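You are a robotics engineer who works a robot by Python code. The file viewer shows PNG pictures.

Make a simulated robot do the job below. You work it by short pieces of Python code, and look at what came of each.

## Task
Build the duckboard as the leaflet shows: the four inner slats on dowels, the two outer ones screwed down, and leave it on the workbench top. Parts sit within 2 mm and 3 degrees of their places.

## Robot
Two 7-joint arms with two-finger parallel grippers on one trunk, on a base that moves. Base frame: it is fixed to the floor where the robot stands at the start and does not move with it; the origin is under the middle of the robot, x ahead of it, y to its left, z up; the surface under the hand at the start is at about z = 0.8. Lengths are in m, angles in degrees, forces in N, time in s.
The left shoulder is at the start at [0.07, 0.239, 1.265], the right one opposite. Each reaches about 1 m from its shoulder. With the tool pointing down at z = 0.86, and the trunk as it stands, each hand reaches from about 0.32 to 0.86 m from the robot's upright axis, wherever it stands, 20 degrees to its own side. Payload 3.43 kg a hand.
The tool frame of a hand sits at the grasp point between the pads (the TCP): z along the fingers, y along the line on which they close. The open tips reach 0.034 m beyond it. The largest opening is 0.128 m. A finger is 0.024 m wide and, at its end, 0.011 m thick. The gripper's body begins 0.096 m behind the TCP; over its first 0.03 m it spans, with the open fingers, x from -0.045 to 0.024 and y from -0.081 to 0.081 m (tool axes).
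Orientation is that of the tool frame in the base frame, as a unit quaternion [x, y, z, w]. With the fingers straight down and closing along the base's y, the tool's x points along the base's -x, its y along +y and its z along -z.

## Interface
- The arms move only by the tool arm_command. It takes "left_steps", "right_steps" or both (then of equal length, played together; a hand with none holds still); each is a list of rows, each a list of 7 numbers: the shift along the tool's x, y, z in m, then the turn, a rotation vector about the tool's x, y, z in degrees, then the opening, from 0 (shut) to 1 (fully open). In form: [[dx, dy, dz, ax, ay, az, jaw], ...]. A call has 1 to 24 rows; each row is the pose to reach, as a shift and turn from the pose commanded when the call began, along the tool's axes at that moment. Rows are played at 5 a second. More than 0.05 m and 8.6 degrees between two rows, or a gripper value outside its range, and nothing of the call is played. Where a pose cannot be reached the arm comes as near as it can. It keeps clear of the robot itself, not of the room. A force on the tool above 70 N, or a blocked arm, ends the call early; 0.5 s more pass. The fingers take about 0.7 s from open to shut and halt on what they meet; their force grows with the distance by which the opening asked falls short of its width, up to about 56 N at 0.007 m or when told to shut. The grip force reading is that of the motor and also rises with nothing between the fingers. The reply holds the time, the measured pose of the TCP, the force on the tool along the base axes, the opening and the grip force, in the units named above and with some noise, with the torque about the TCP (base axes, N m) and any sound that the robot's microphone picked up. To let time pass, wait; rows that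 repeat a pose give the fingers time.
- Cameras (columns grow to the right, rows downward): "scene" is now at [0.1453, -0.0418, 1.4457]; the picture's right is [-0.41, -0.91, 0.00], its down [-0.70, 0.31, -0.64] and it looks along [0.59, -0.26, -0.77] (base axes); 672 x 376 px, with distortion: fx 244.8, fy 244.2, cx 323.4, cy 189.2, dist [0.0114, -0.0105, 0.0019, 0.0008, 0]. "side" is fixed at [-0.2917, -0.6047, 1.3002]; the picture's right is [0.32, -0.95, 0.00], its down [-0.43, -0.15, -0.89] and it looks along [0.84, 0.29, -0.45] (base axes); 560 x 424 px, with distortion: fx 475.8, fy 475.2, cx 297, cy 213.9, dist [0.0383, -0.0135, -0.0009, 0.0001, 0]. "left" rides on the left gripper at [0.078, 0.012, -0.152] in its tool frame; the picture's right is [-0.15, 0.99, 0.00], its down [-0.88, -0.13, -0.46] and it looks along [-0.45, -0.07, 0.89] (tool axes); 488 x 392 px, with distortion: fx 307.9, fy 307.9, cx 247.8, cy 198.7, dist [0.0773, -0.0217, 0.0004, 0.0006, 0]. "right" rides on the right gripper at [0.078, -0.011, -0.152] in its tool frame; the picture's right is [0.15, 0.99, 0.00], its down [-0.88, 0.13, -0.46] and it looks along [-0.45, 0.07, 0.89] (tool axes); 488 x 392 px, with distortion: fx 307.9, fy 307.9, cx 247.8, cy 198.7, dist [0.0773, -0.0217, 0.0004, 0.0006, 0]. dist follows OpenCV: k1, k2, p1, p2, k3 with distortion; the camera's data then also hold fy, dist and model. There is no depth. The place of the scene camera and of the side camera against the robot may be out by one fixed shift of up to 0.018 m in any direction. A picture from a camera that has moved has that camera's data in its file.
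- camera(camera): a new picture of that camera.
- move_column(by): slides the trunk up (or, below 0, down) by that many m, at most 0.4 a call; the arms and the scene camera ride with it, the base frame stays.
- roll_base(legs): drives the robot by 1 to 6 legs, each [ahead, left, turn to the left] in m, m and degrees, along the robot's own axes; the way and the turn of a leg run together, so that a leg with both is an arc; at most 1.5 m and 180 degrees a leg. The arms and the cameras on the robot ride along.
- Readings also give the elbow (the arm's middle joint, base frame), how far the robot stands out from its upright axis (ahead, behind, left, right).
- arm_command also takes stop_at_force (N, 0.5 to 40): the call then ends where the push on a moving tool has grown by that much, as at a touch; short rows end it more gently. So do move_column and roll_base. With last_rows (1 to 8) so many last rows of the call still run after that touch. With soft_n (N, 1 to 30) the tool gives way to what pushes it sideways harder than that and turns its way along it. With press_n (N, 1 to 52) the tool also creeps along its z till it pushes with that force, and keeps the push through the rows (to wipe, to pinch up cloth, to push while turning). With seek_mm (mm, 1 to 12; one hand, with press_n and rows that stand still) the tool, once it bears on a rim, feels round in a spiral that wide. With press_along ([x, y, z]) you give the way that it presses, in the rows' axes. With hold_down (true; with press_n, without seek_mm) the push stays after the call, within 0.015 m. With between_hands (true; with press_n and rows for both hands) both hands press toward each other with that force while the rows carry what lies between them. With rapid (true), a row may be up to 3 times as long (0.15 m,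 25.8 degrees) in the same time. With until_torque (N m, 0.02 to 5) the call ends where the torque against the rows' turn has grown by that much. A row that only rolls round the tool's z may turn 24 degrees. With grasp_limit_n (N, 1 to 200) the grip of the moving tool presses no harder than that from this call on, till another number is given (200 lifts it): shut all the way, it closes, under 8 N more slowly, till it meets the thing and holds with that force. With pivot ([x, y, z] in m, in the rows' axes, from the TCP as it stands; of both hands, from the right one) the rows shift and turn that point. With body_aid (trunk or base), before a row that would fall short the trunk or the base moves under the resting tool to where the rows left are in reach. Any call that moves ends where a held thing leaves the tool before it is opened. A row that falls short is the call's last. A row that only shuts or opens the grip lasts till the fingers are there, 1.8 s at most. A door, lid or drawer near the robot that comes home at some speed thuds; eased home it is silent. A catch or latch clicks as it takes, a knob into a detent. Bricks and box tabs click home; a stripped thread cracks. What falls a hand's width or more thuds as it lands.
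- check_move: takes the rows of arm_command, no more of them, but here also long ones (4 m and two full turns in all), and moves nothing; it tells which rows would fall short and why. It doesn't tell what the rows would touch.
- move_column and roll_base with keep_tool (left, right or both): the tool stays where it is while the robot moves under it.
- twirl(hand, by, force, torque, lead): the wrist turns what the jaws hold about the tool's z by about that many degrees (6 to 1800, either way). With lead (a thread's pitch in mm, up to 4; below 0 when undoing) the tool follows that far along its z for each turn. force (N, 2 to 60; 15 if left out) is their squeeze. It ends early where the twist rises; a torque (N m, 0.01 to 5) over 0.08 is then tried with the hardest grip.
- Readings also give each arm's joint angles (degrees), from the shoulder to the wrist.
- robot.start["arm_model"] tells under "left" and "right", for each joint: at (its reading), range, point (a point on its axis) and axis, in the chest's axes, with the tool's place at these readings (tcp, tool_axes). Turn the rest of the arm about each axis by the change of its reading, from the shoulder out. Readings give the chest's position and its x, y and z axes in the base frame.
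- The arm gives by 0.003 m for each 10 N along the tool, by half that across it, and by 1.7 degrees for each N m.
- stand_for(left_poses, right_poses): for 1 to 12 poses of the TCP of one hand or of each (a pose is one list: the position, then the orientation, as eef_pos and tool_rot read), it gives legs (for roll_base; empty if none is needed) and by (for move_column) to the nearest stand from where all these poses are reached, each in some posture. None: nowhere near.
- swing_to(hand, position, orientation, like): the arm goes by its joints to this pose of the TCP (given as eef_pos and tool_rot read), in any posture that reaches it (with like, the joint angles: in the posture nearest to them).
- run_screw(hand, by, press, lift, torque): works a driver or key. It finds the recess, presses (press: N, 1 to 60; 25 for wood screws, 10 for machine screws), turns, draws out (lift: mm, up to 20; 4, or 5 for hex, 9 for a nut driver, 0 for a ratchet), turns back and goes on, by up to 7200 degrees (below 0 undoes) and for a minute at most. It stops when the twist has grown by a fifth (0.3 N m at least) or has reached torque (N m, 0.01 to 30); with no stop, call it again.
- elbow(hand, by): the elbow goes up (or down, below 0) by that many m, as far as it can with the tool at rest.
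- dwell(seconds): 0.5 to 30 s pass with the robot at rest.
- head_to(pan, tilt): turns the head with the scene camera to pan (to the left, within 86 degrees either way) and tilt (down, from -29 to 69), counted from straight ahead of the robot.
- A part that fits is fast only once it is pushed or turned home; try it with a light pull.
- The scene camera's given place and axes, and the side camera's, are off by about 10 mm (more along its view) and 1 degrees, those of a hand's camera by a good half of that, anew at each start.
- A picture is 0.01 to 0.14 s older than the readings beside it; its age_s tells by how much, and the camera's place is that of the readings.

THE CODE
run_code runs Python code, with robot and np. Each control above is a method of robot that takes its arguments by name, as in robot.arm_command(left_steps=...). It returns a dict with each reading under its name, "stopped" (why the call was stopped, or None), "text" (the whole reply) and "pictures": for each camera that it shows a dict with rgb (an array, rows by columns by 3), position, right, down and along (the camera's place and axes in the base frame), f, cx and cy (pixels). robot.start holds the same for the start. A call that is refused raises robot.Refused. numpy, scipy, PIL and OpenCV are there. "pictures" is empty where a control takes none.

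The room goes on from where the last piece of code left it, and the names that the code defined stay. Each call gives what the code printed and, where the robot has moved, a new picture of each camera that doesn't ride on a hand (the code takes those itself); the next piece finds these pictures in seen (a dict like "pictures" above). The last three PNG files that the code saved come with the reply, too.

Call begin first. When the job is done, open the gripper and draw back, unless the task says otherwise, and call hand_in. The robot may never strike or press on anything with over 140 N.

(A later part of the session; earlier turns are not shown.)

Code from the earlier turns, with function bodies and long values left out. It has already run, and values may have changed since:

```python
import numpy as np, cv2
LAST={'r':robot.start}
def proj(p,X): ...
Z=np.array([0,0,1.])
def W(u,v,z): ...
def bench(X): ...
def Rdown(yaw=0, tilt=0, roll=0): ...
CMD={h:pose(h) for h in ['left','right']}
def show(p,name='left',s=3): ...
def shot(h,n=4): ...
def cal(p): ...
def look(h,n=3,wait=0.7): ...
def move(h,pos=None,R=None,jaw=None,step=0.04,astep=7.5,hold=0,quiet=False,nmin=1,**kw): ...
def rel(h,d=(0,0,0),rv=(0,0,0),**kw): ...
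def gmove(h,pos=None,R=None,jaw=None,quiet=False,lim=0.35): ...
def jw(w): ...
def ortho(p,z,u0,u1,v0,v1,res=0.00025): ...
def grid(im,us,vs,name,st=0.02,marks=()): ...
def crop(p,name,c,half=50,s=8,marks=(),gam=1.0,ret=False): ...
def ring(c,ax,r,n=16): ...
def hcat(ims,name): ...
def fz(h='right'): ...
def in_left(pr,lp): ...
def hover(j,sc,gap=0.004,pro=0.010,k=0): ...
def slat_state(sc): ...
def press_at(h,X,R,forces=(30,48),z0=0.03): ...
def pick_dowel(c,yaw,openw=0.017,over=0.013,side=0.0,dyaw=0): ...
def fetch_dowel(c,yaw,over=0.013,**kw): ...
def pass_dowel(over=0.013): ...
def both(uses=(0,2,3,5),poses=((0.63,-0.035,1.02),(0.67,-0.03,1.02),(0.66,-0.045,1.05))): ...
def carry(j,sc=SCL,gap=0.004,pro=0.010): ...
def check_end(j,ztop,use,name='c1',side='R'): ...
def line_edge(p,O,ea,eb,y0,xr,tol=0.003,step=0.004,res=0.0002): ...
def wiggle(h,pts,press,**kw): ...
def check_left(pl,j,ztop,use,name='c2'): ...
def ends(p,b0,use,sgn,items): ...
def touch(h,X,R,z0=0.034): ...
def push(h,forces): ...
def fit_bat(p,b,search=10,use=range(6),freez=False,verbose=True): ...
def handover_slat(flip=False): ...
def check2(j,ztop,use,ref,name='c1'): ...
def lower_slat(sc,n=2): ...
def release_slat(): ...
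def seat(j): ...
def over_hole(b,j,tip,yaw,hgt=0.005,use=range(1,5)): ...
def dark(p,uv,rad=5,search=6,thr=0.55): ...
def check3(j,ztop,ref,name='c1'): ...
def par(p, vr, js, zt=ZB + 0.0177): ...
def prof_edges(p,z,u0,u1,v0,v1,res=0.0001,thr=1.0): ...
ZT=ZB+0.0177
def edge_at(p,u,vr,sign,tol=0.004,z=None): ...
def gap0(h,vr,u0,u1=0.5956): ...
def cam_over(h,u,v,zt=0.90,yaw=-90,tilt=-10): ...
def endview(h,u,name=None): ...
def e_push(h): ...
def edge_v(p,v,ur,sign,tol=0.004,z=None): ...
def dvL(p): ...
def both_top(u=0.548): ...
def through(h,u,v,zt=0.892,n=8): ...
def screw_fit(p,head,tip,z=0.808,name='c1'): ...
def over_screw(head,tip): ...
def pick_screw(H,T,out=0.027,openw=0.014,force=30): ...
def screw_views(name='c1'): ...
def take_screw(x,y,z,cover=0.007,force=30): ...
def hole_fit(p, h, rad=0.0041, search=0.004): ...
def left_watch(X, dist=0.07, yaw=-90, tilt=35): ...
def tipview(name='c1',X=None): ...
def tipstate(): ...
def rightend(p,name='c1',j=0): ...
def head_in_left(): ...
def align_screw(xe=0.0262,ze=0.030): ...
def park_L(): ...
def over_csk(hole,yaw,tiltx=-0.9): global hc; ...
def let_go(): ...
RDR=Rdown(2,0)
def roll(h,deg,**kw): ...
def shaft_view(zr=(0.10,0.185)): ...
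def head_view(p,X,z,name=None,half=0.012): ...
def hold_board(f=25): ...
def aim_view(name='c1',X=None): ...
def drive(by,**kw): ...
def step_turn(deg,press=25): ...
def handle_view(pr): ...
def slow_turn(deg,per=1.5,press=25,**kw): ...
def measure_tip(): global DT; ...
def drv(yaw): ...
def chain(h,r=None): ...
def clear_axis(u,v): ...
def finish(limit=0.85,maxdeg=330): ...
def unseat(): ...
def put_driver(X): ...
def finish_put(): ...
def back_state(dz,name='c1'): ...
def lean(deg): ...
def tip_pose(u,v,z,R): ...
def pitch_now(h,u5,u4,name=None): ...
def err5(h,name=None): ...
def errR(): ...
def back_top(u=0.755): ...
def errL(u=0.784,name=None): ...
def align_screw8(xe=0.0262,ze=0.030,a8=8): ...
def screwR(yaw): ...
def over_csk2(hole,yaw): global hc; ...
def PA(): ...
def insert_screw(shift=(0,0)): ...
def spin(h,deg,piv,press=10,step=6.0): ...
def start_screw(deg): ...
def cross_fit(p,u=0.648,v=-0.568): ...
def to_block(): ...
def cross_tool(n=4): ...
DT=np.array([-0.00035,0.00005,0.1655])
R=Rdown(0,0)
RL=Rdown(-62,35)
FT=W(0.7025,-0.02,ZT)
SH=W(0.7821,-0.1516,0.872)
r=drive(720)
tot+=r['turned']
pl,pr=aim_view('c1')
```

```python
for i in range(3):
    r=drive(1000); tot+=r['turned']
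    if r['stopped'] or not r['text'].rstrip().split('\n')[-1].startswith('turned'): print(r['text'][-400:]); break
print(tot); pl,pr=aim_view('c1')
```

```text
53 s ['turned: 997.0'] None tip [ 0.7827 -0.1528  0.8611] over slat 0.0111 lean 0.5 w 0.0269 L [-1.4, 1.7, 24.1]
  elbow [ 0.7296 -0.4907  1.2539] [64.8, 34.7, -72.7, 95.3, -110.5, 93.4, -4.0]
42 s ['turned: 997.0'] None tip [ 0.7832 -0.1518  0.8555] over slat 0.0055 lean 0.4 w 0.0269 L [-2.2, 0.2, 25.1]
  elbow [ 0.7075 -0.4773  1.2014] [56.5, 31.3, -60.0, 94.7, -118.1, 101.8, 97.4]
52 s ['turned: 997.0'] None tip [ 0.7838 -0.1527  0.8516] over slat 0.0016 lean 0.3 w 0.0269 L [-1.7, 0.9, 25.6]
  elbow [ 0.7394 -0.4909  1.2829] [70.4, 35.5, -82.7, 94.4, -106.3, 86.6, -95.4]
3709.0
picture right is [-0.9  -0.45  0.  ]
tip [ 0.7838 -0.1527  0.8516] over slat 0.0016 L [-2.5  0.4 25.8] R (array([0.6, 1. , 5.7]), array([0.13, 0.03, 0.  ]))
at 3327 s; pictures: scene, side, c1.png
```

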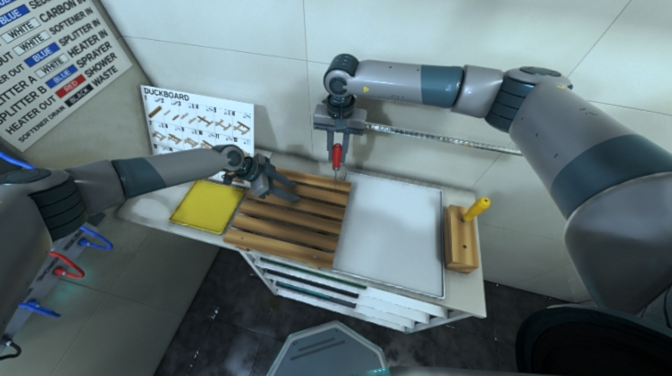

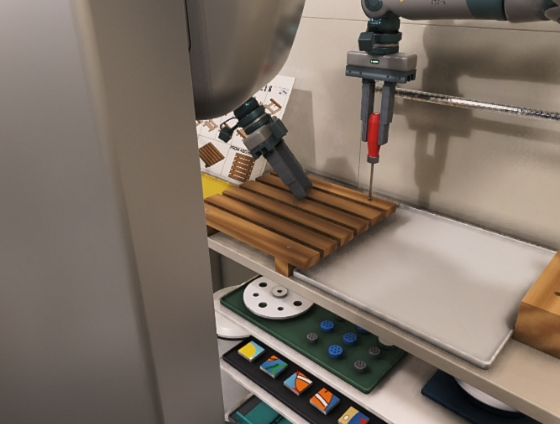

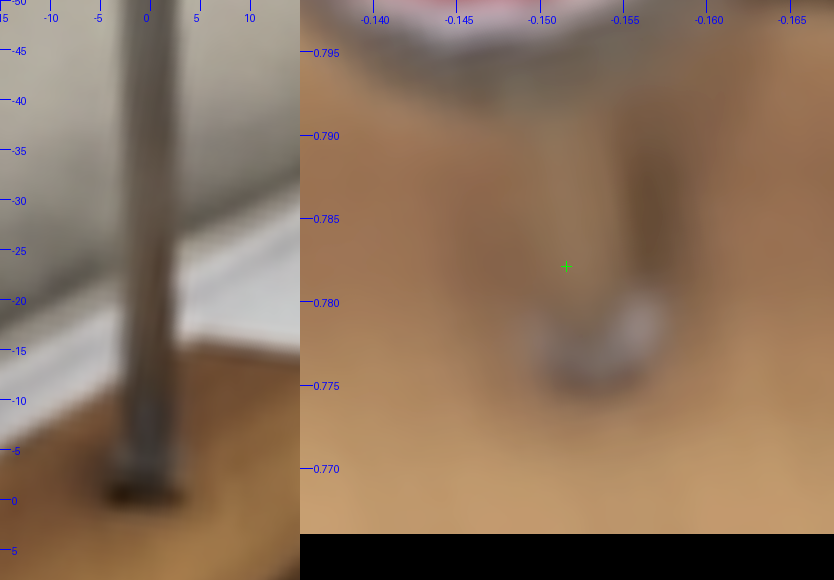

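```python
def finish2(maxdeg=520):
    done=0; fine=False
    while done<maxdeg:
        j7=LAST['r']['right_joint angles'][6]
        if j7>45 and not fine: slow_turn(-min(170,j7+85),per=8,press=12); move('right',hold=4,press_n=25,quiet=True)
        if not fine:
            T0=max(0,LAST['r']['right_wrist_torque'][2]); r=slow_turn(30,per=1.25,until_torque=float(max(0.15,0.75-T0))); done+=30
            if r['stopped'] or r['right_wrist_torque'][2]>0.68:
                fine=True
                if r['stopped']: move('right',hold=4,press_n=25,quiet=True)
        else:
            r=slow_turn(4,per=0.6); done+=4
            if r['right_wrist_torque'][2]>1.02: return True
            if r['right_width']>0.0275 or r['right_joint angles'][6]>150: return False
    return False
r=drive(680); tot+=r['turned']; move('right',hold=4,press_n=25,quiet=True); print(finish2())
```

```text
29 s ['turned: 677.0'] None tip [ 0.7826 -0.1527  0.8476] over slat -0.0024 lean 0.7 w 0.0269 L [-2.5, 1.0, 24.8]
  elbow [ 0.7282 -0.4925  1.2482] [64.3, 34.6, -73.9, 94.7, -111.2, 91.9, -6.9]
asked 30 got 29.0 F [-0.7  0.1 23.7] T [-0.05, 0.1, 0.57] tip z -0.0031 w 0.0269 j7 20.7 | right joints allow a turn about the tool's z of: [160.0, -200.0] | stops so far: 1
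asked 30 got 29.9 F [-1.2  0.3 23.5] T [-0.1, 0.18, 0.54] tip z -0.0041 w 0.0269 j7 49.3 | right joints allow a turn about the tool's z of: [130.0, -230.0] | stops so far: 1
asked -134 got -133.2 F [ 0.2  0.9 10.2] T [0.08, -0.05, -0.01] tip z -0.0013 w 0.0269 j7 -80.6 | right joints allow a turn about the tool's z of: [270.0, -90.0] | stops so far: 1
asked 30 got 28.7 F [-1.  -1.  23.6] T [-0.03, 0.21, 0.56] tip z -0.0019 w 0.0269 j7 -52.5 | right joints allow a turn about the tool's z of: [240.0, -120.0] | stops so far: 1
asked 30 got 29.9 F [-0.8 -0.8 23.5] T [-0.06, 0.18, 0.51] tip z -0.0020 w 0.0269 j7 -23.3 | right joints allow a turn about the tool's z of: [210.0, -150.0] | stops so far: 1
asked 30 got 30.0 F [-1.7 -0.6 23.8] T [-0.09, 0.16, 0.54] tip z -0.0029 w 0.0269 j7 6.2 | right joints allow a turn about the tool's z of: [180.0, -180.0] | stops so far: 1
asked 30 got 30.2 F [-0.9 -1.1 23.3] T [-0.1, 0.15, 0.56] tip z -0.0035 w 0.0269 j7 35.7 | right joints allow a turn about the tool's z of: [150.0, -210.0] | stops so far: 1
asked 30 got 29.8 F [-0.2 -1.1 23.5] T [-0.18, 0.12, 0.55] tip z -0.0032 w 0.0269 j7 64.4 | right joints allow a turn about the tool's z of: [120.0, -240.0] | stops so far: 1
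asked -149 got -148.0 F [ 0.4  0.2 12.4] T [0.05, -0.1, -0.02] tip z -0.0031 w 0.0269 j7 -79.1 | right joints allow a turn about the tool's z of: [270.0, -90.0] | stops so far: 1
asked 30 got 29.0 F [-0.5  0.2 24.9] T [-0.06, 0.17, 0.58] tip z -0.0037 w 0.0269 j7 -51.5 | right joints allow a turn about the tool's z of: [240.0, -120.0] | stops so far: 1
asked 30 got 12.5 F [-1.1  0.7  1.9] T [0.03, 0.11, 0.01] tip z -0.0038 w 0.0269 j7 -39.0 | right joints allow a turn about the tool's z of: [220.0, -130.0] | stops so far: 1 | stopped in row 11 (right hand): the torque grew by the amount asked; the commanded pose is now the measured one
asked 4 got 2.4 F [-2.6 -1.  23. ] T [-0.21, 0.33, 0.78] tip z -0.0029 w 0.0269 j7 -36.9 | right joints allow a turn about the tool's z of: [220.0, -140.0] | stops so far: 1
asked 4 got 4.2 F [-1.6 -1.4 23.3] T [-0.21, 0.24, 0.83] tip z -0.0031 w 0.0269 j7 -32.9 | right joints allow a turn about the tool's z of: [220.0, -140.0] | stops so far: 1
asked 4 got 4.2 F [-1.5  0.  23.9] T [-0.07, 0.16, 0.19] tip z -0.0037 w 0.0267 j7 -28.9 | right joints allow a turn about the tool's z of: [210.0, -140.0] | stops so far: 1
asked 4 got 3.7 F [-1.5  0.7 20.1] T [0.05, 0.21, 0.1] tip z -0.0019 w 0.0267 j7 -25.1 | right joints allow a turn about the tool's z of: [210.0, -150.0] | stops so far: 1
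asked 4 got 4.1 F [-1.8 -1.4 27.3] T [-0.13, 0.38, 1.17] tip z -0.0042 w 0.0267 j7 -21.1 | right joints allow a turn about the tool's z of: [210.0, -150.0] | stops so far: 1
True
at 3426 s; pictures: scene, side
```

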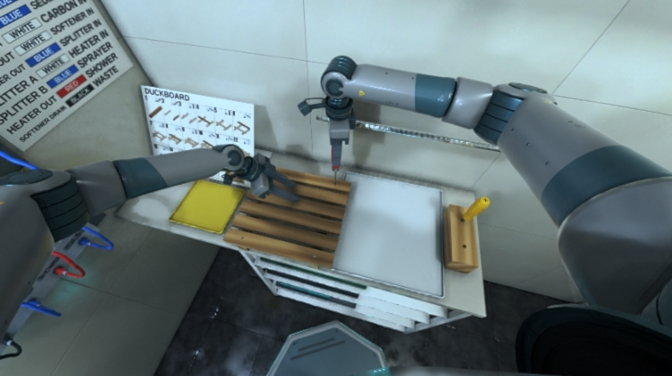

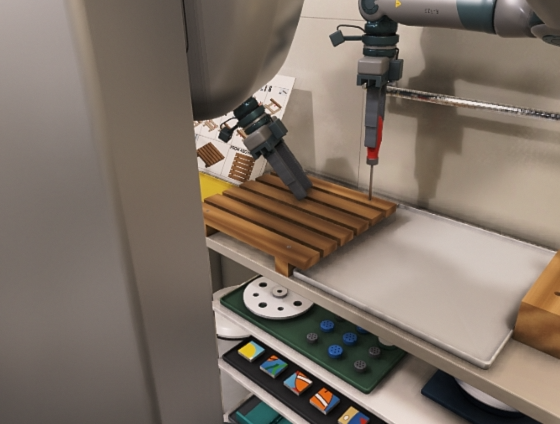

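```python
unseat(); pl=look('left',6); X=W(0.7825,-0.1515,ZT); I0=crop(pl,None,proj(pl,X),30,10,list(proj(pl,ring(X,Z,0.006))),gam=0.8,ret=True)[0]
pr=look('right',4); hcat([I0,handle_view(pr)],'c1')
gmove('right',W(0.73,-0.15,1.08),Rdown(-60,0),quiet=True)
RL=Rdown(-12,35); FT=W(0.62,0.088,ZT)
gmove('left',W(0.66,0.03,0.94),Rdown(-45,35),quiet=True)
gmove('left',FT+Z*0.02-RL.apply([0.012,0,0.034]),RL,jaw=jw(0.05)); print(chain('left').round(3))
pl=look('left',3); show(pl,'c2',2)
```

```text
asked -8 got -6.6 F [0.6 2.2 2.7] T [0.21, 0.03, -0.03] tip z -0.0033 w 0.0267 j7 -27.1 | right joints allow a turn about the tool's z of: [210.0, -140.0] | stops so far: 1
(array([-0.5,  0.3, -1. ]), array([-0.04, -0.04,  0.  ]))
  SHORT 0.012 0.9 [69.6, 20.5, -104.9, 76.9, 102.9, -37.1, -48.1] left joints allow a turn about the tool's z of: [120.0, -250.0] | stops so far: 1
t=3438.5 left uvz=[0.6102 0.0901 0.9043] F=[0.  0.2 0.1] T=[ 0.04 -0.02 -0.01] w=0.0505 g=0.0 stop=None
  elbow [0.227  0.3113 1.2241] [60.7, 39.6, -98.7, 105.8, 33.5, -43.3, 45.9]
[[ 0.126 -0.119  1.4  ]
 [ 0.088 -0.053  1.4  ]
 [ 0.122  0.061  1.351]
 [ 0.227  0.313  1.223]
 [ 0.317  0.267  1.173]
 [ 0.475  0.119  1.1  ]
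 [ 0.506  0.112  1.055]
 [ 0.608  0.091  0.907]]
at 3439 s; pictures: scene, side, c1.png, c2.png
```

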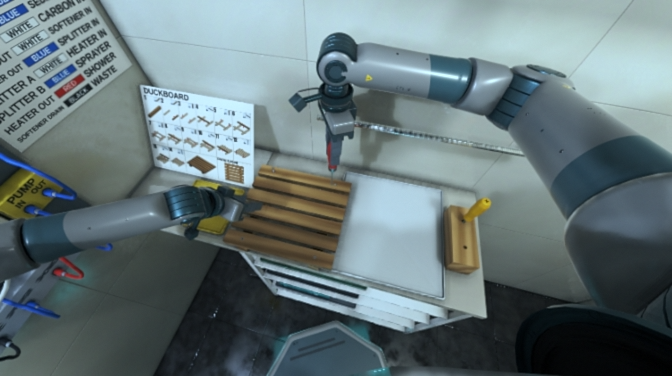

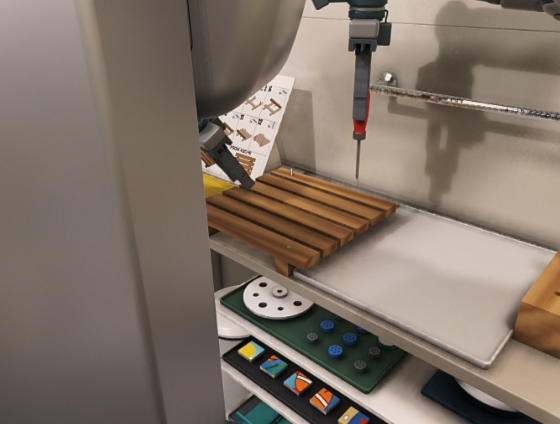

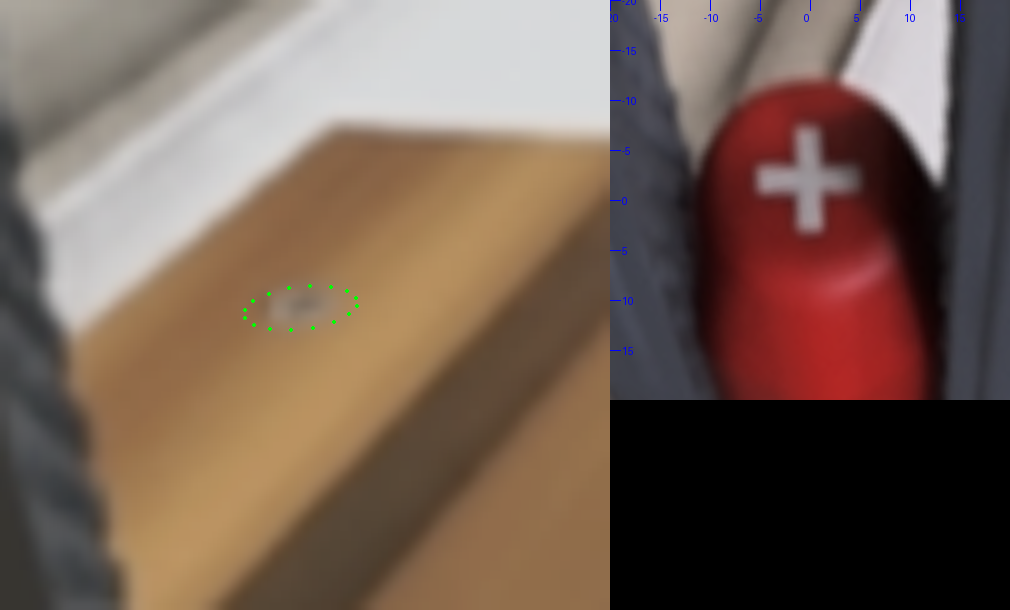

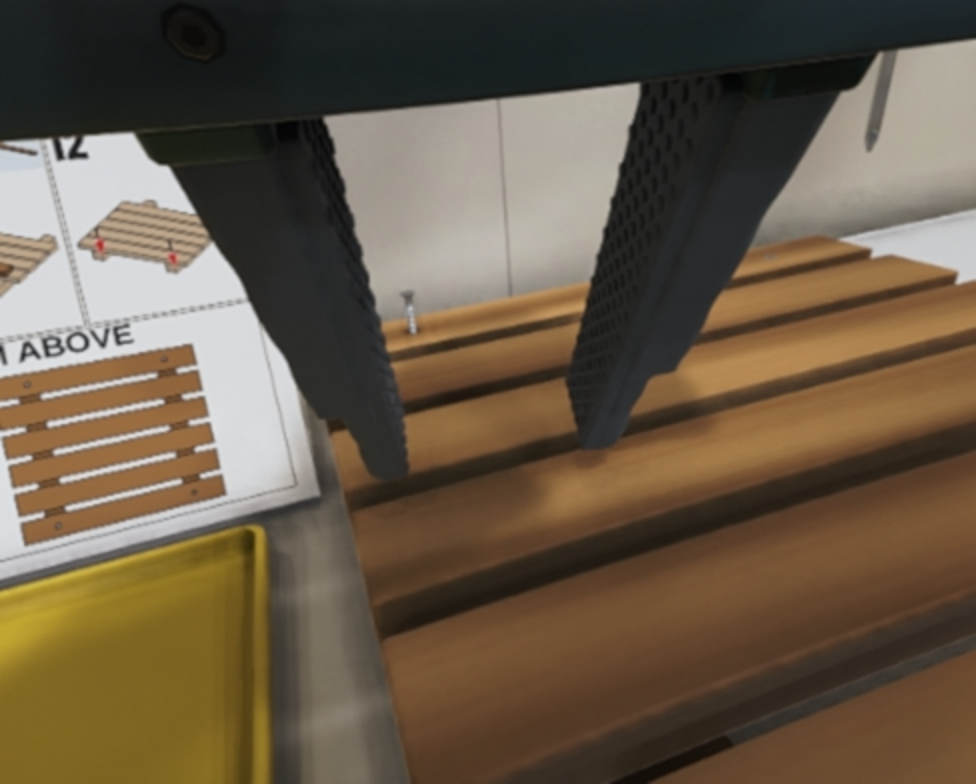

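```python
DT=np.array([-0.00035,0.00005,0.1648]); R=Rdown(-90,0)
hold_board(25)
SH=W(0.781,0.0797,0.872)
gmove('right',W(0.76,-0.03,1.08),Rdown(-80,0),quiet=True)
r=move('right',SH+Z*0.03+W(0,-0.012,0)-R.apply(DT),R,step=0.01,stop_at_force=5)
r=move('right',SH+Z*0.015+W(0,-0.012,0)-R.apply(DT),R,step=0.005,stop_at_force=5); print(chain('right').round(3))
pr=look('right',6); head_view(pr,SH,0.872,'c1')
```

```text
t=3442.3 left uvz=[0.6106 0.091  0.8852] F=[0.1 0.  1. ] T=[-0.02 -0.06 -0.02] w=0.0505 g=0.0 stop=stopped in row 13 (left hand): the force on the tool changed by as much as was asked; the commanded pose now lies on the row's line, as far along as the tool got
t=3444.4 left uvz=[0.6103 0.0912 0.8848] F=[-5.5  3.4 24.6] T=[-0.03 -0.02  0.04] w=0.0504 g=0.0 stop=None
left joints allow a turn about the tool's z of: [280.0, -210.0] | stops so far: 1
t=3451.2 right uvz=[0.7808 0.0686 1.0669] F=[ 0.4  0.5 -1. ] T=[-0.01  0.    0.  ] w=0.0267 g=56.5 stop=None
t=3453.1 right uvz=[0.7792 0.068  1.052 ] F=[-0.6 -0.6 -1.2] T=[0.03 0.01 0.01] w=0.0267 g=55.6 stop=None
[[ 0.286 -0.403  1.401]
 [ 0.324 -0.469  1.401]
 [ 0.435 -0.415  1.367]
 [ 0.683 -0.259  1.295]
 [ 0.733 -0.159  1.286]
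 [ 0.775  0.066  1.291]
 [ 0.775  0.067  1.236]
 [ 0.777  0.067  1.055]]
at 3454 s; pictures: scene, side, c1.png
```

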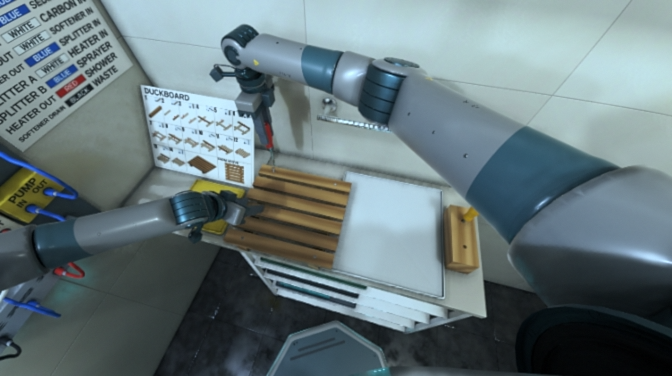

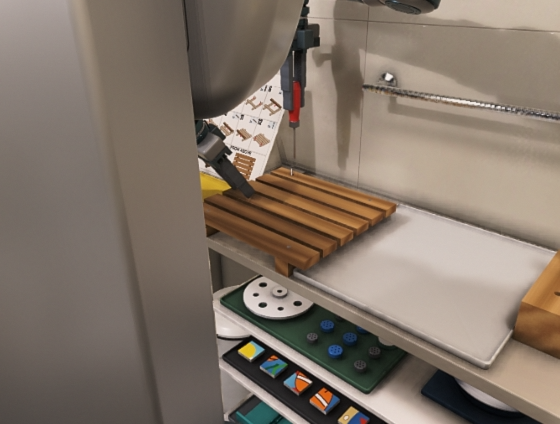

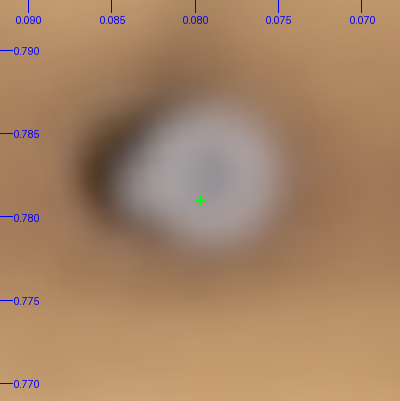

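```python
SH=W(0.7825,0.0789,0.872)
move('right',SH+Z*0.015-R.apply(DT),R,step=0.006,quiet=True); move('right',SH+Z*0.006-R.apply(DT),R,step=0.004,quiet=True)
pl,pr=aim_view()
```

```text
picture right is [-0.18 -0.98  0.  ]
tip [0.7828 0.0771 0.8779] over slat 0.0279 L [-5.5  0.3 24.4] R (array([-1. , -0.4, -1.7]), array([ 0.01, -0.02, -0.03]))
at 3456 s; pictures: scene, side, c1.png
```

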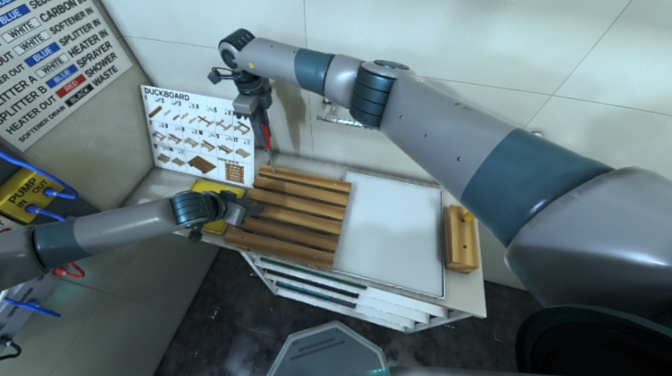

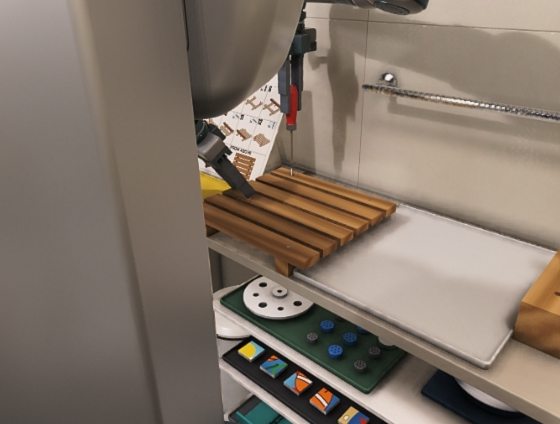

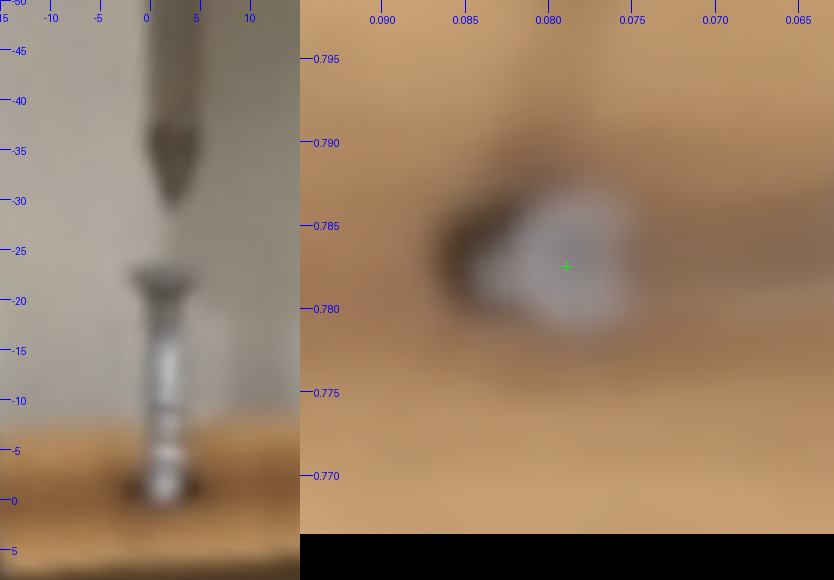

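```python
rel('right',(0,0.001,-0.0005),quiet=True,hold=2)
tot=0
for by in (720,1000):
    r=drive(by); tot+=r['turned']
    if r['stopped'] or not r['text'].rstrip().split('\n')[-1].startswith('turned'): print(r['text'][-400:]); break
print(tot); pl,pr=aim_view('c1')
```

```text
45 s ['turned: 718.0'] None tip [0.7846 0.0785 0.8649] over slat 0.0149 lean 0.3 w 0.0268 L [-4.5, 2.3, 25.0]
  elbow [ 0.6764 -0.2457  1.2943] [75.1, 1.6, -80.9, 49.7, -107.1, 86.8, 138.0]
49 s ['turned: 997.0'] None tip [0.7838 0.0782 0.8602] over slat 0.0102 lean 0.7 w 0.0268 L [-3.9, 1.2, 24.5]
  elbow [ 0.6847 -0.2469  1.3185] [79.1, 2.4, -92.0, 50.3, -97.1, 80.4, 42.2]
1715.0
picture right is [-0.18 -0.98  0.  ]
tip [0.7838 0.0779 0.8602] over slat 0.0102 L [-4.4 -0.8 25.8] R (array([0.2, 1.5, 5.2]), array([ 0.14, -0.08, -0.01]))
at 3551 s; pictures: scene, side, c1.png
```

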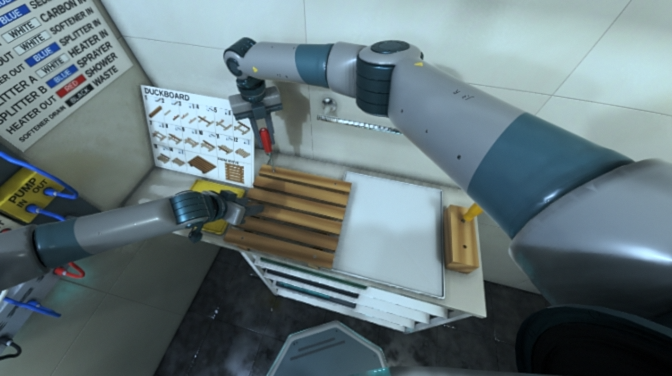

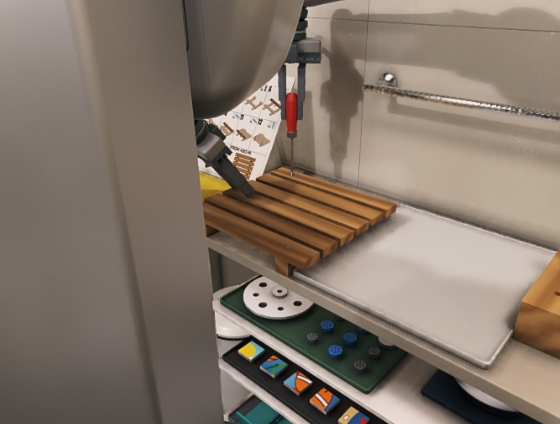

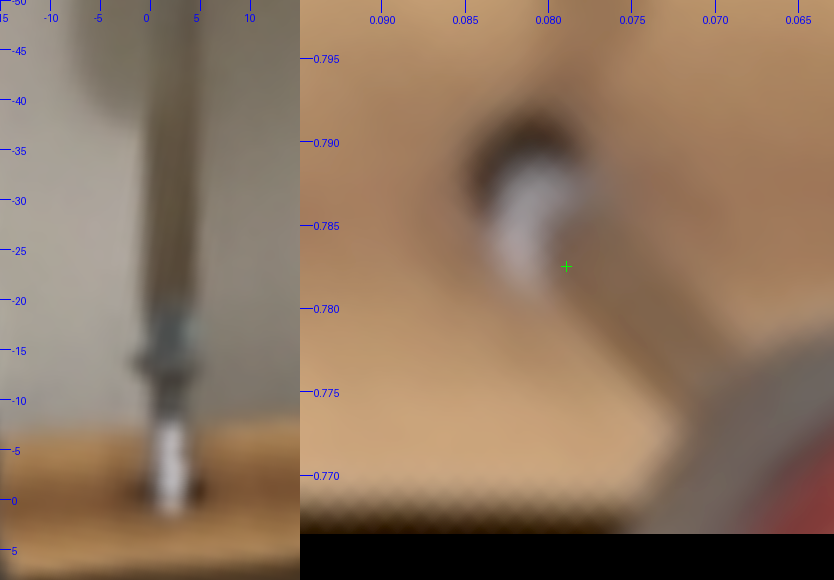

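```python
while tot<4300:
    r=drive(min(1000,4370-tot)); tot+=r['turned']
    if r['stopped'] or not r['text'].rstrip().split('\n')[-1].startswith('turned'): print(r['text'][-400:]); break
print(tot); pl,pr=aim_view('c1')
```

```text
48 s ['turned: 857.0'] None tip [0.7846 0.0785 0.8564] over slat 0.0064 lean 1.0 w 0.0268 L [-4.2, 0.4, 25.1]
  elbow [ 0.6834 -0.2476  1.3206] [79.4, 2.6, -93.7, 50.8, -96.0, 79.0, 22.6]
51 s ['turned: 896.0'] None tip [0.7839 0.0806 0.8518] over slat 0.0018 lean 0.9 w 0.0268 L [-3.7, 0.7, 26.0]
  elbow [ 0.6832 -0.2468  1.3169] [79.4, 2.1, -94.4, 49.7, -95.2, 78.6, -2.0]
46 s ['turned: 900.0'] None tip [0.7821 0.0787 0.8483] over slat -0.0017 lean 1.1 w 0.0268 L [-4.1, 0.8, 24.1]
  elbow [ 0.685  -0.2422  1.3192] [79.4, 1.8, -95.4, 48.3, -93.5, 78.1, -78.3]
4368.0
picture right is [-0.18 -0.98  0.  ]
tip [0.7823 0.0786 0.8483] over slat -0.0017 L [-3.1  0.4 24.2] R (array([0.4, 0.6, 3.4]), array([ 0.21, -0.08, -0.03]))
at 3696 s; pictures: scene, side, c1.png
```

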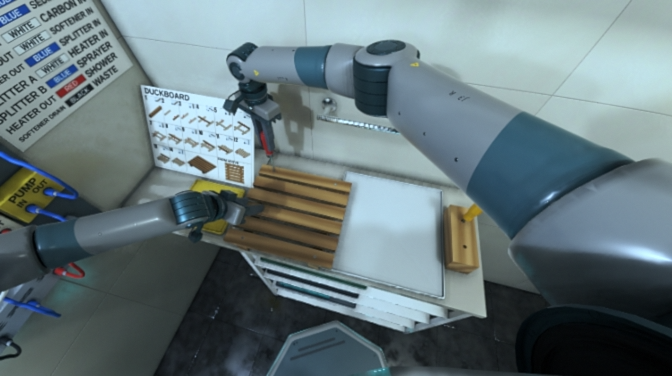

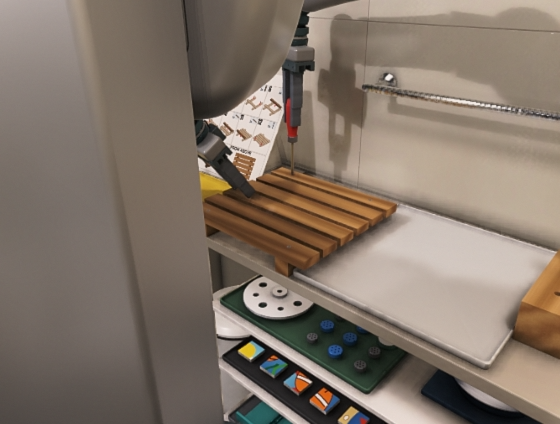

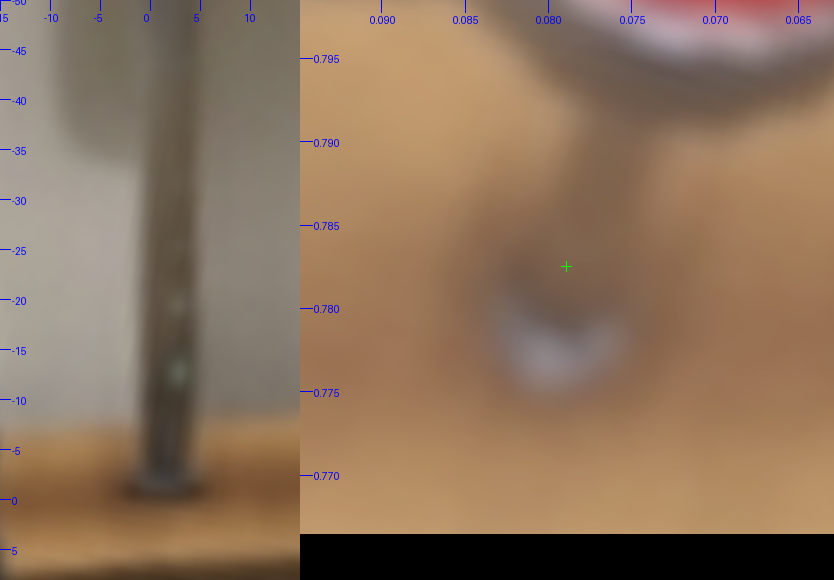

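```python
def coarse(maxdeg=480):
    done=0
    while done<maxdeg:
        j7=LAST['r']['right_joint angles'][6]
        if j7>45: slow_turn(-min(170,j7+85),per=8,press=12); move('right',hold=4,press_n=25,quiet=True)
        T0=max(0,LAST['r']['right_wrist_torque'][2]); r=slow_turn(30,per=1.25,until_torque=float(max(0.15,0.75-T0))); done+=30
        if r['stopped'] or r['right_wrist_torque'][2]>0.68: return True
    return False
move('right',hold=4,press_n=25,quiet=True)
if coarse():
    move('right',hold=6,press_n=34,quiet=True)
    for i in range(7):
        r=slow_turn(3,per=0.5,press=34)
        if r['right_wrist_torque'][2]>0.98 or (i>1 and r['right_wrist_torque'][2]<0.5): break
```

```text
asked 30 got 28.9 F [-0.5 -1.2 25.1] T [-0.07, -0.07, 0.5] tip z -0.0011 w 0.0268 j7 -49.7 | right joints allow a turn about the tool's z of: [220.0, -120.0] | stops so far: 1
asked 30 got 29.7 F [-0.1 -0.6 25.1] T [-0.11, -0.09, 0.48] tip z -0.0013 w 0.0268 j7 -19.8 | right joints allow a turn about the tool's z of: [190.0, -150.0] | stops so far: 1
asked 30 got 30.2 F [ 1.   0.2 24.2] T [-0.04, -0.18, 0.53] tip z -0.0020 w 0.0268 j7 10.5 | right joints allow a turn about the tool's z of: [160.0, -180.0] | stops so far: 1
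asked 30 got 30.0 F [ 0.7 -0.3 24.3] T [-0.09, -0.26, 0.55] tip z -0.0025 w 0.0268 j7 41.3 | right joints allow a turn about the tool's z of: [130.0, -210.0] | stops so far: 1
asked 30 got 29.9 F [ 2.  -1.6 22.4] T [-0.25, -0.24, 0.51] tip z -0.0026 w 0.0268 j7 71.0 | right joints allow a turn about the tool's z of: [100.0, -240.0] | stops so far: 1
asked -156 got -154.3 F [ 0.3 -0.8 11. ] T [-0.02, -0.1, -0.01] tip z -0.0026 w 0.0268 j7 -84.3 | right joints allow a turn about the tool's z of: [260.0, -80.0] | stops so far: 1
asked 30 got 28.9 F [ 0.8 -0.5 24.5] T [-0.07, 0.03, 0.53] tip z -0.0025 w 0.0268 j7 -56.3 | right joints allow a turn about the tool's z of: [230.0, -110.0] | stops so far: 1
asked 30 got 29.6 F [ 0.3  1.4 24.8] T [-0.05, -0.11, 0.54] tip z -0.0027 w 0.0268 j7 -26.2 | right joints allow a turn about the tool's z of: [200.0, -140.0] | stops so far: 1
asked 30 got 30.4 F [ 0.2 -0.1 24.9] T [-0.1, -0.15, 0.56] tip z -0.0029 w 0.0268 j7 4.1 | right joints allow a turn about the tool's z of: [170.0, -170.0] | stops so far: 1
asked 30 got 29.9 F [ 1.  -0.7 25.7] T [-0.17, -0.13, 0.56] tip z -0.0030 w 0.0268 j7 34.6 | right joints allow a turn about the tool's z of: [140.0, -200.0] | stops so far: 1
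asked 30 got 30.0 F [ 1.9 -2.6 22.1] T [-0.24, -0.21, 0.59] tip z -0.0030 w 0.0268 j7 65.1 | right joints allow a turn about the tool's z of: [110.0, -230.0] | stops so far: 1
asked -150 got -148.7 F [ 0.4 -0.5 12.8] T [-0.07, 0.01, -0.03] tip z -0.0026 w 0.0268 j7 -84.5 | right joints allow a turn about the tool's z of: [260.0, -80.0] | stops so far: 1
asked 30 got 22.2 F [-0.4  0.2  3. ] T [0.04, 0.07, -0.01] tip z -0.0030 w 0.0268 j7 -62.5 | right joints allow a turn about the tool's z of: [230.0, -110.0] | stops so far: 1 | stopped in row 20 (right hand): the torque grew by the amount asked; the commanded pose is now the measured one
asked 3 got 1.7 F [-1.7 -1.9 31.8] T [-0.26, 0.29, 0.78] tip z -0.0033 w 0.0268 j7 -62.2 | right joints allow a turn about the tool's z of: [230.0, -110.0] | stops so far: 1
asked 3 got 2.9 F [-1.7 -1.1 32.9] T [-0.28, 0.32, 0.83] tip z -0.0042 w 0.0268 j7 -59.8 | right joints allow a turn about the tool's z of: [230.0, -110.0] | stops so far: 1
asked 3 got 2.3 F [-1.2 -1.3 33. ] T [-0.27, 0.31, 0.9] tip z -0.0029 w 0.0268 j7 -57.0 | right joints allow a turn about the tool's z of: [230.0, -110.0] | stops so far: 1
asked 3 got 3.3 F [-1.9 -1.3 31.4] T [-0.26, 0.25, 0.95] tip z -0.0033 w 0.0268 j7 -53.3 | right joints allow a turn about the tool's z of: [220.0, -120.0] | stops so far: 1
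asked 3 got 2.9 F [-1.6 -1.6 33. ] T [-0.22, 0.29, 1.06] tip z -0.0034 w 0.0268 j7 -50.6 | right joints allow a turn about the tool's z of: [220.0, -120.0] | stops so far: 1
at 3778 s; pictures: scene, side
```

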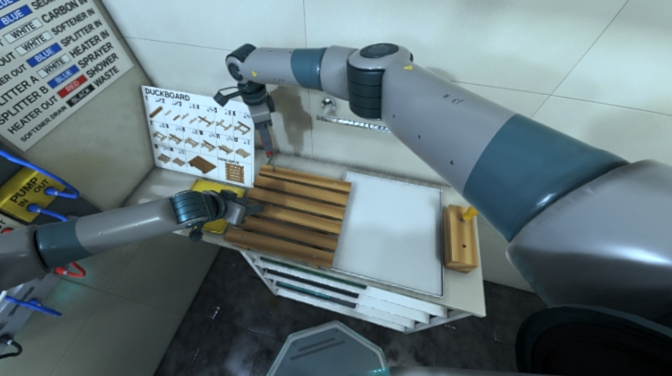

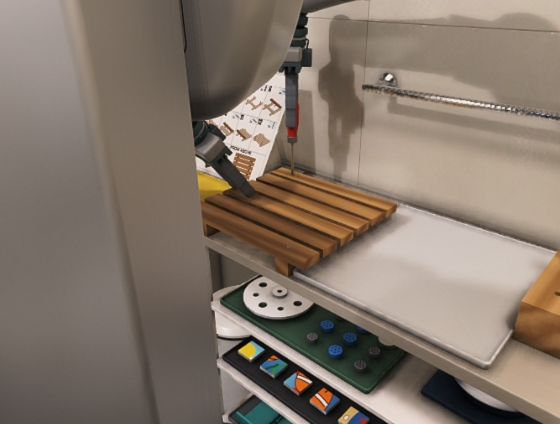

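```python
r=slow_turn(4,per=0.5,press=34)
unseat(); pl=look('left',6); X=W(0.7825,0.0789,ZT); I0=crop(pl,None,proj(pl,X),30,10,list(proj(pl,ring(X,Z,0.006))),gam=0.8,ret=True)[0]
pr=look('right',4); hcat([I0,handle_view(pr)],'c1')
gmove('right',W(0.72,-0.08,1.085),Rdown(-10,0),quiet=True)
gmove('right',W(0.69,-0.38,1.08),Rdown(0,0),quiet=True); gmove('right',W(0.67,-0.50,1.075),RDR)
```

```text
asked 4 got 3.8 F [-2.2 -2.2 32.9] T [-0.19, 0.25, 1.09] tip z -0.0027 w 0.0268 j7 -46.5 | right joints allow a turn about the tool's z of: [220.0, -120.0] | stops so far: 1
asked -8 got -5.7 F [ 0.3 -0.1  3.3] T [0.14, 0.03, 0.01] tip z -0.0037 w 0.0268 j7 -51.3 | right joints allow a turn about the tool's z of: [220.0, -120.0] | stops so far: 1
(array([-0.1,  0.1, -0.6]), array([0.02, 0.01, 0.02]))
  SHORT 0.0133 1.0 [59.4, 39.6, -97.3, 105.5, 33.6, -43.6, 44.6] left joints allow a turn about the tool's z of: [280.0, -210.0] | stops so far: 1
t=3794.5 right uvz=[ 0.6686 -0.5011  1.0753] F=[-0.2  0.  -0.4] T=[-0.01  0.02 -0.01] w=0.0268 g=56.2 stop=None
  elbow [ 0.5804 -0.8204  1.386 ] [83.1, 88.4, -101.2, 137.2, -103.8, 77.9, -101.9]
at 3794 s; pictures: scene, side, c1.png
```

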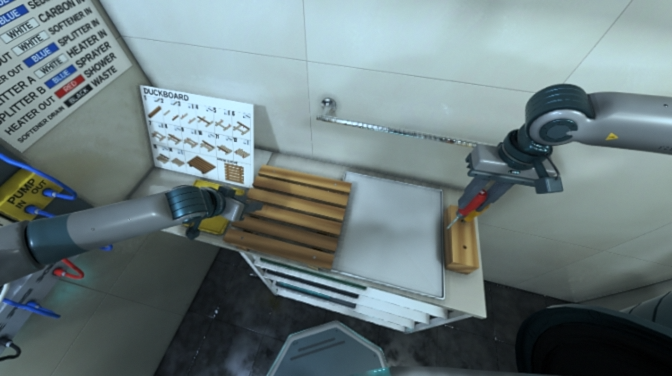

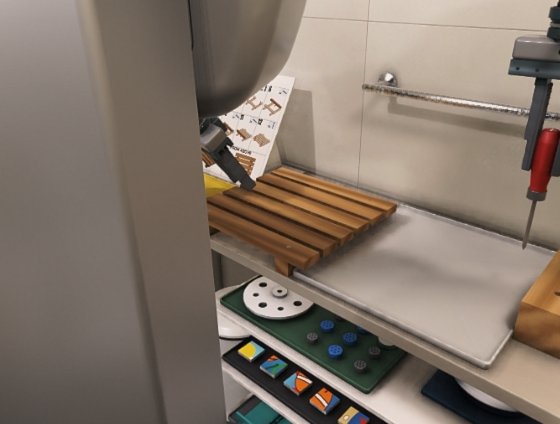

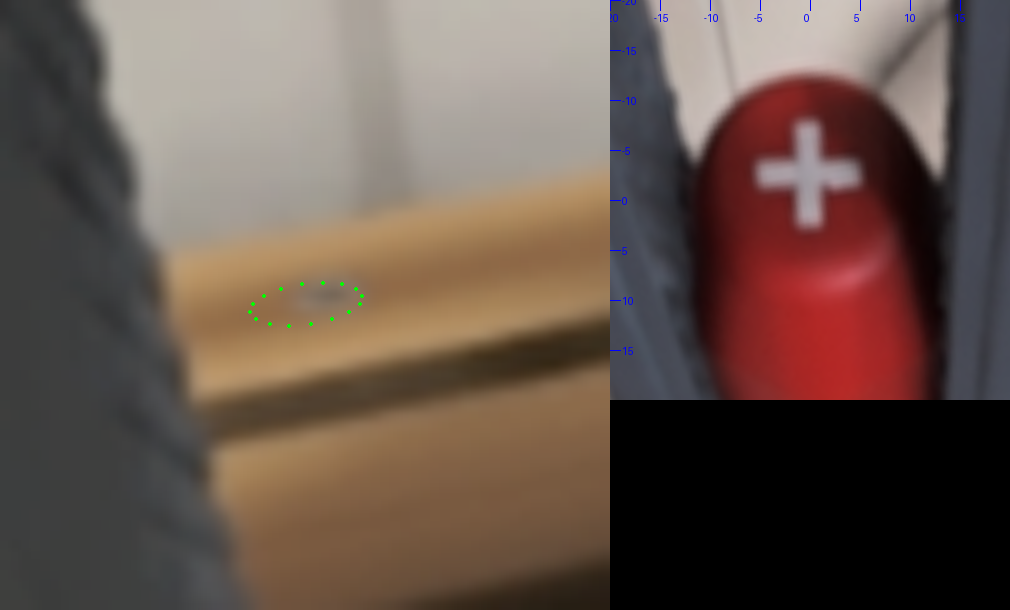

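```python
DT=np.array([-0.00035,0.00005,0.164])
ok=to_block(); print(ok)
if ok:
    move('right',jaw=jw(0.045),hold=4,quiet=True); print(fz('right'))
    look('right',n=1); rel('right',(0,0,0.078),step=0.01,quiet=True); p=look('right'); show(p,'c1',2)
```

```text
hole [ 0.6474 -0.565   0.869 ]
left to do [-0.0003 -0.0002  0.    ]
t=3801.9 right uvz=[ 0.6491 -0.5657  1.0258] F=[-1.1  0.8  0.4] T=[ 0.03  0.05 -0.01] w=0.0268 g=55.8 stop=stopped in row 10 (right hand): the force on the tool changed by as much as was asked; the commanded pose now lies on the row's line, as far along as the tool got
tip z 0.8618079810980315
False
at 3802 s; pictures: scene, side
```

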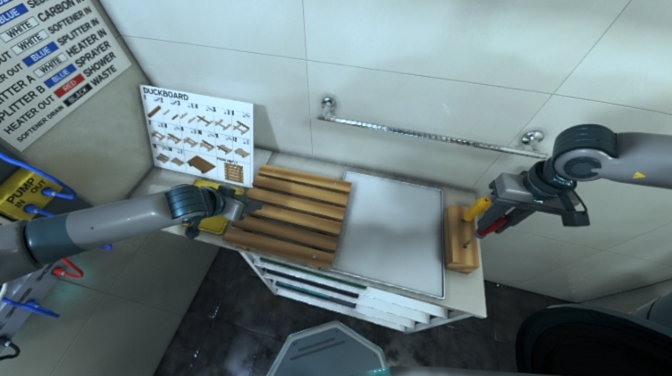

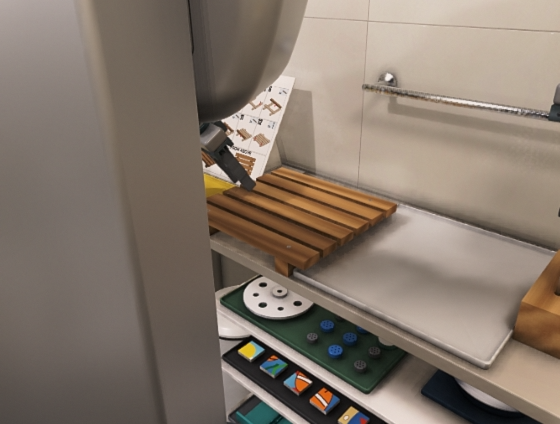

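```python
pr=look('right',6); t,Rr=CMD['right']; tp=t+Rr.apply(DT); print(bench(tp))
im,us,vs=ortho(pr,0.869,0.63,0.675,-0.585,-0.545,0.00006); im=(255*(im/255.)**0.6).astype(np.uint8); grid(im,us,vs,'c1',0.005,[bench(tp)])
```

```text
[ 0.6478 -0.5639  0.8619]
at 3803 s; pictures: scene, side, c1.png
```

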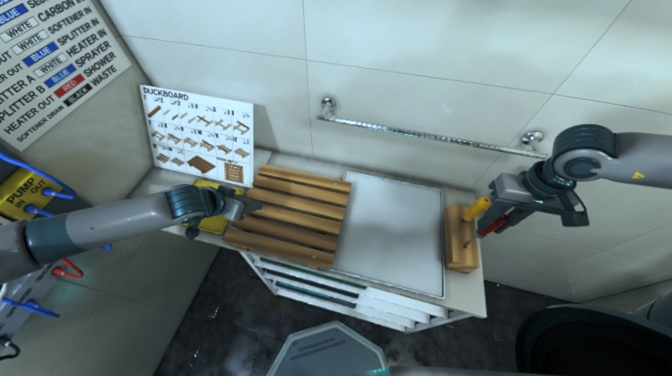

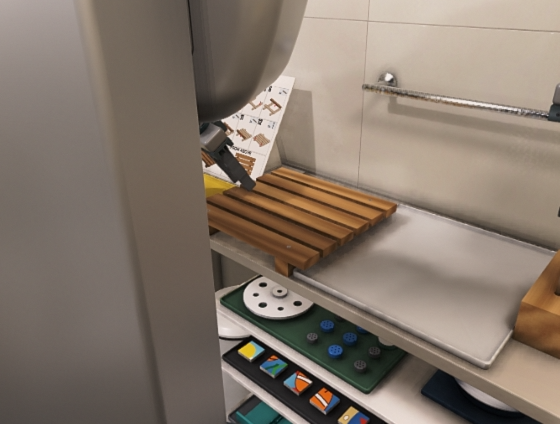

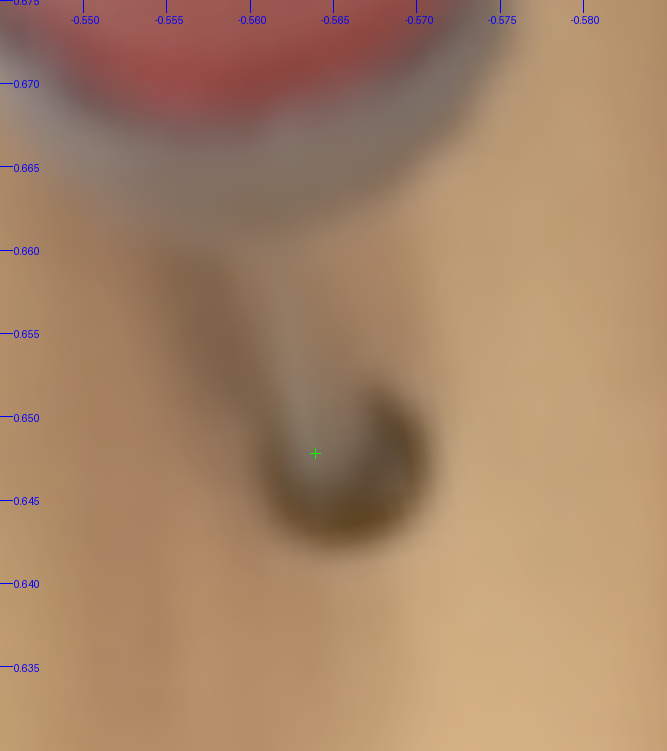

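```python
rel('right',(0,0,0.002),quiet=True); rel('right',(-0.001,-0.0017,0),quiet=True,hold=2)
print(finish_put())
```

```text
t=3811.4 right uvz=[ 0.647  -0.565   0.9706] F=[-0.4 -0.7  1.3] T=[0.02 0.07 0.  ] w=0.0268 g=56.4 stop=stopped in row 8 (right hand): the force on the tool changed by as much as was asked; the commanded pose now lies on the row's line, as far along as the tool got
tip z 0.8066003530708054
[ 0.647  -0.565   0.9706]
(array([0. , 0.2, 0.7]), array([-0.03,  0.04,  0.01]))
True
at 3816 s; pictures: scene, side, c1.png
```

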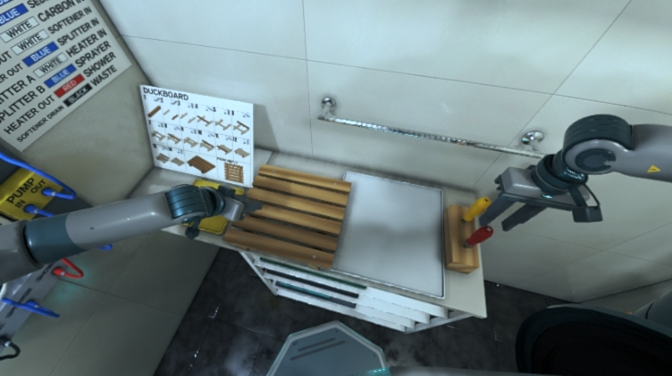

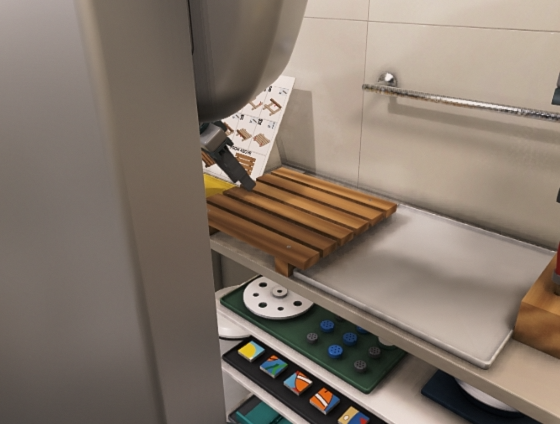

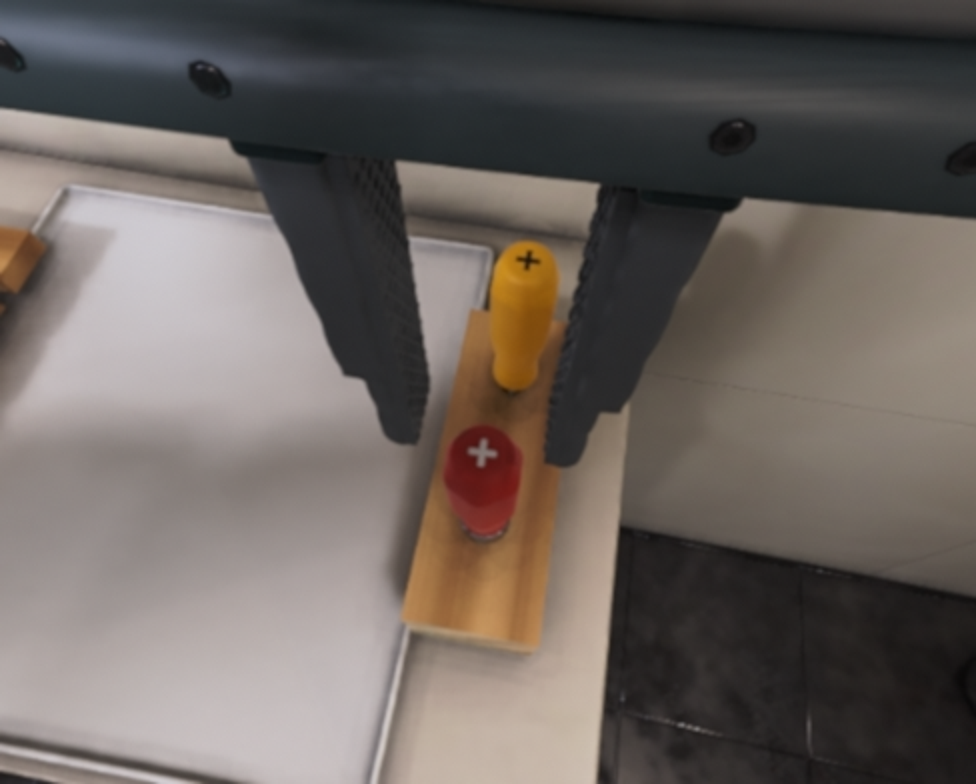

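```python
gmove('left',W(0.58,0.20,0.98),Rdown(0,10),quiet=True)
gmove('right',W(0.67,-0.50,1.07),RDR,quiet=True); gmove('right',W(0.69,-0.38,1.07),Rdown(0,0),quiet=True,jaw=jw(0.125))
gmove('right',W(0.64,-0.035,1.12),Rdown(0,-12))
pr=look('right',6); show(pr,'c2',2.5)
im,us,vs=ortho(pr,ZT,0.46,0.84,-0.25,0.18,0.0004); grid(im,us,vs,'c1',0.02)
for vr in ((0.10,0.12),(-0.045,-0.025),(-0.195,-0.175)): print(prof_edges(pr,ZT,0.48,0.82,*vr,res=0.0001,thr=4))
```

```text
t=3824.9 right uvz=[ 0.6411 -0.035   1.1202] F=[ 0.2 -0.7  0.9] T=[ 0.02  0.03 -0.01] w=0.1250 g=0.1 stop=None
  elbow [ 0.7437 -0.3699  1.3614] [85.0, 20.9, -89.6, 96.5, -83.6, 86.0, -74.9]
[(0.4951, 10.2), (0.5401, 4.2), (0.7509, -6.1), (0.7632, 5.4)]
[(0.4927, 6.4), (0.5365, -4.1), (0.7084, 4.1), (0.7493, -6.1), (0.7617, 6.3), (0.8039, -4.2)]
[(0.4806, 6.7), (0.5346, -6.5), (0.537, 5.3), (0.6537, 4.9), (0.7605, 4.0)]
at 3826 s; pictures: scene, side, c2.png, c1.png
```

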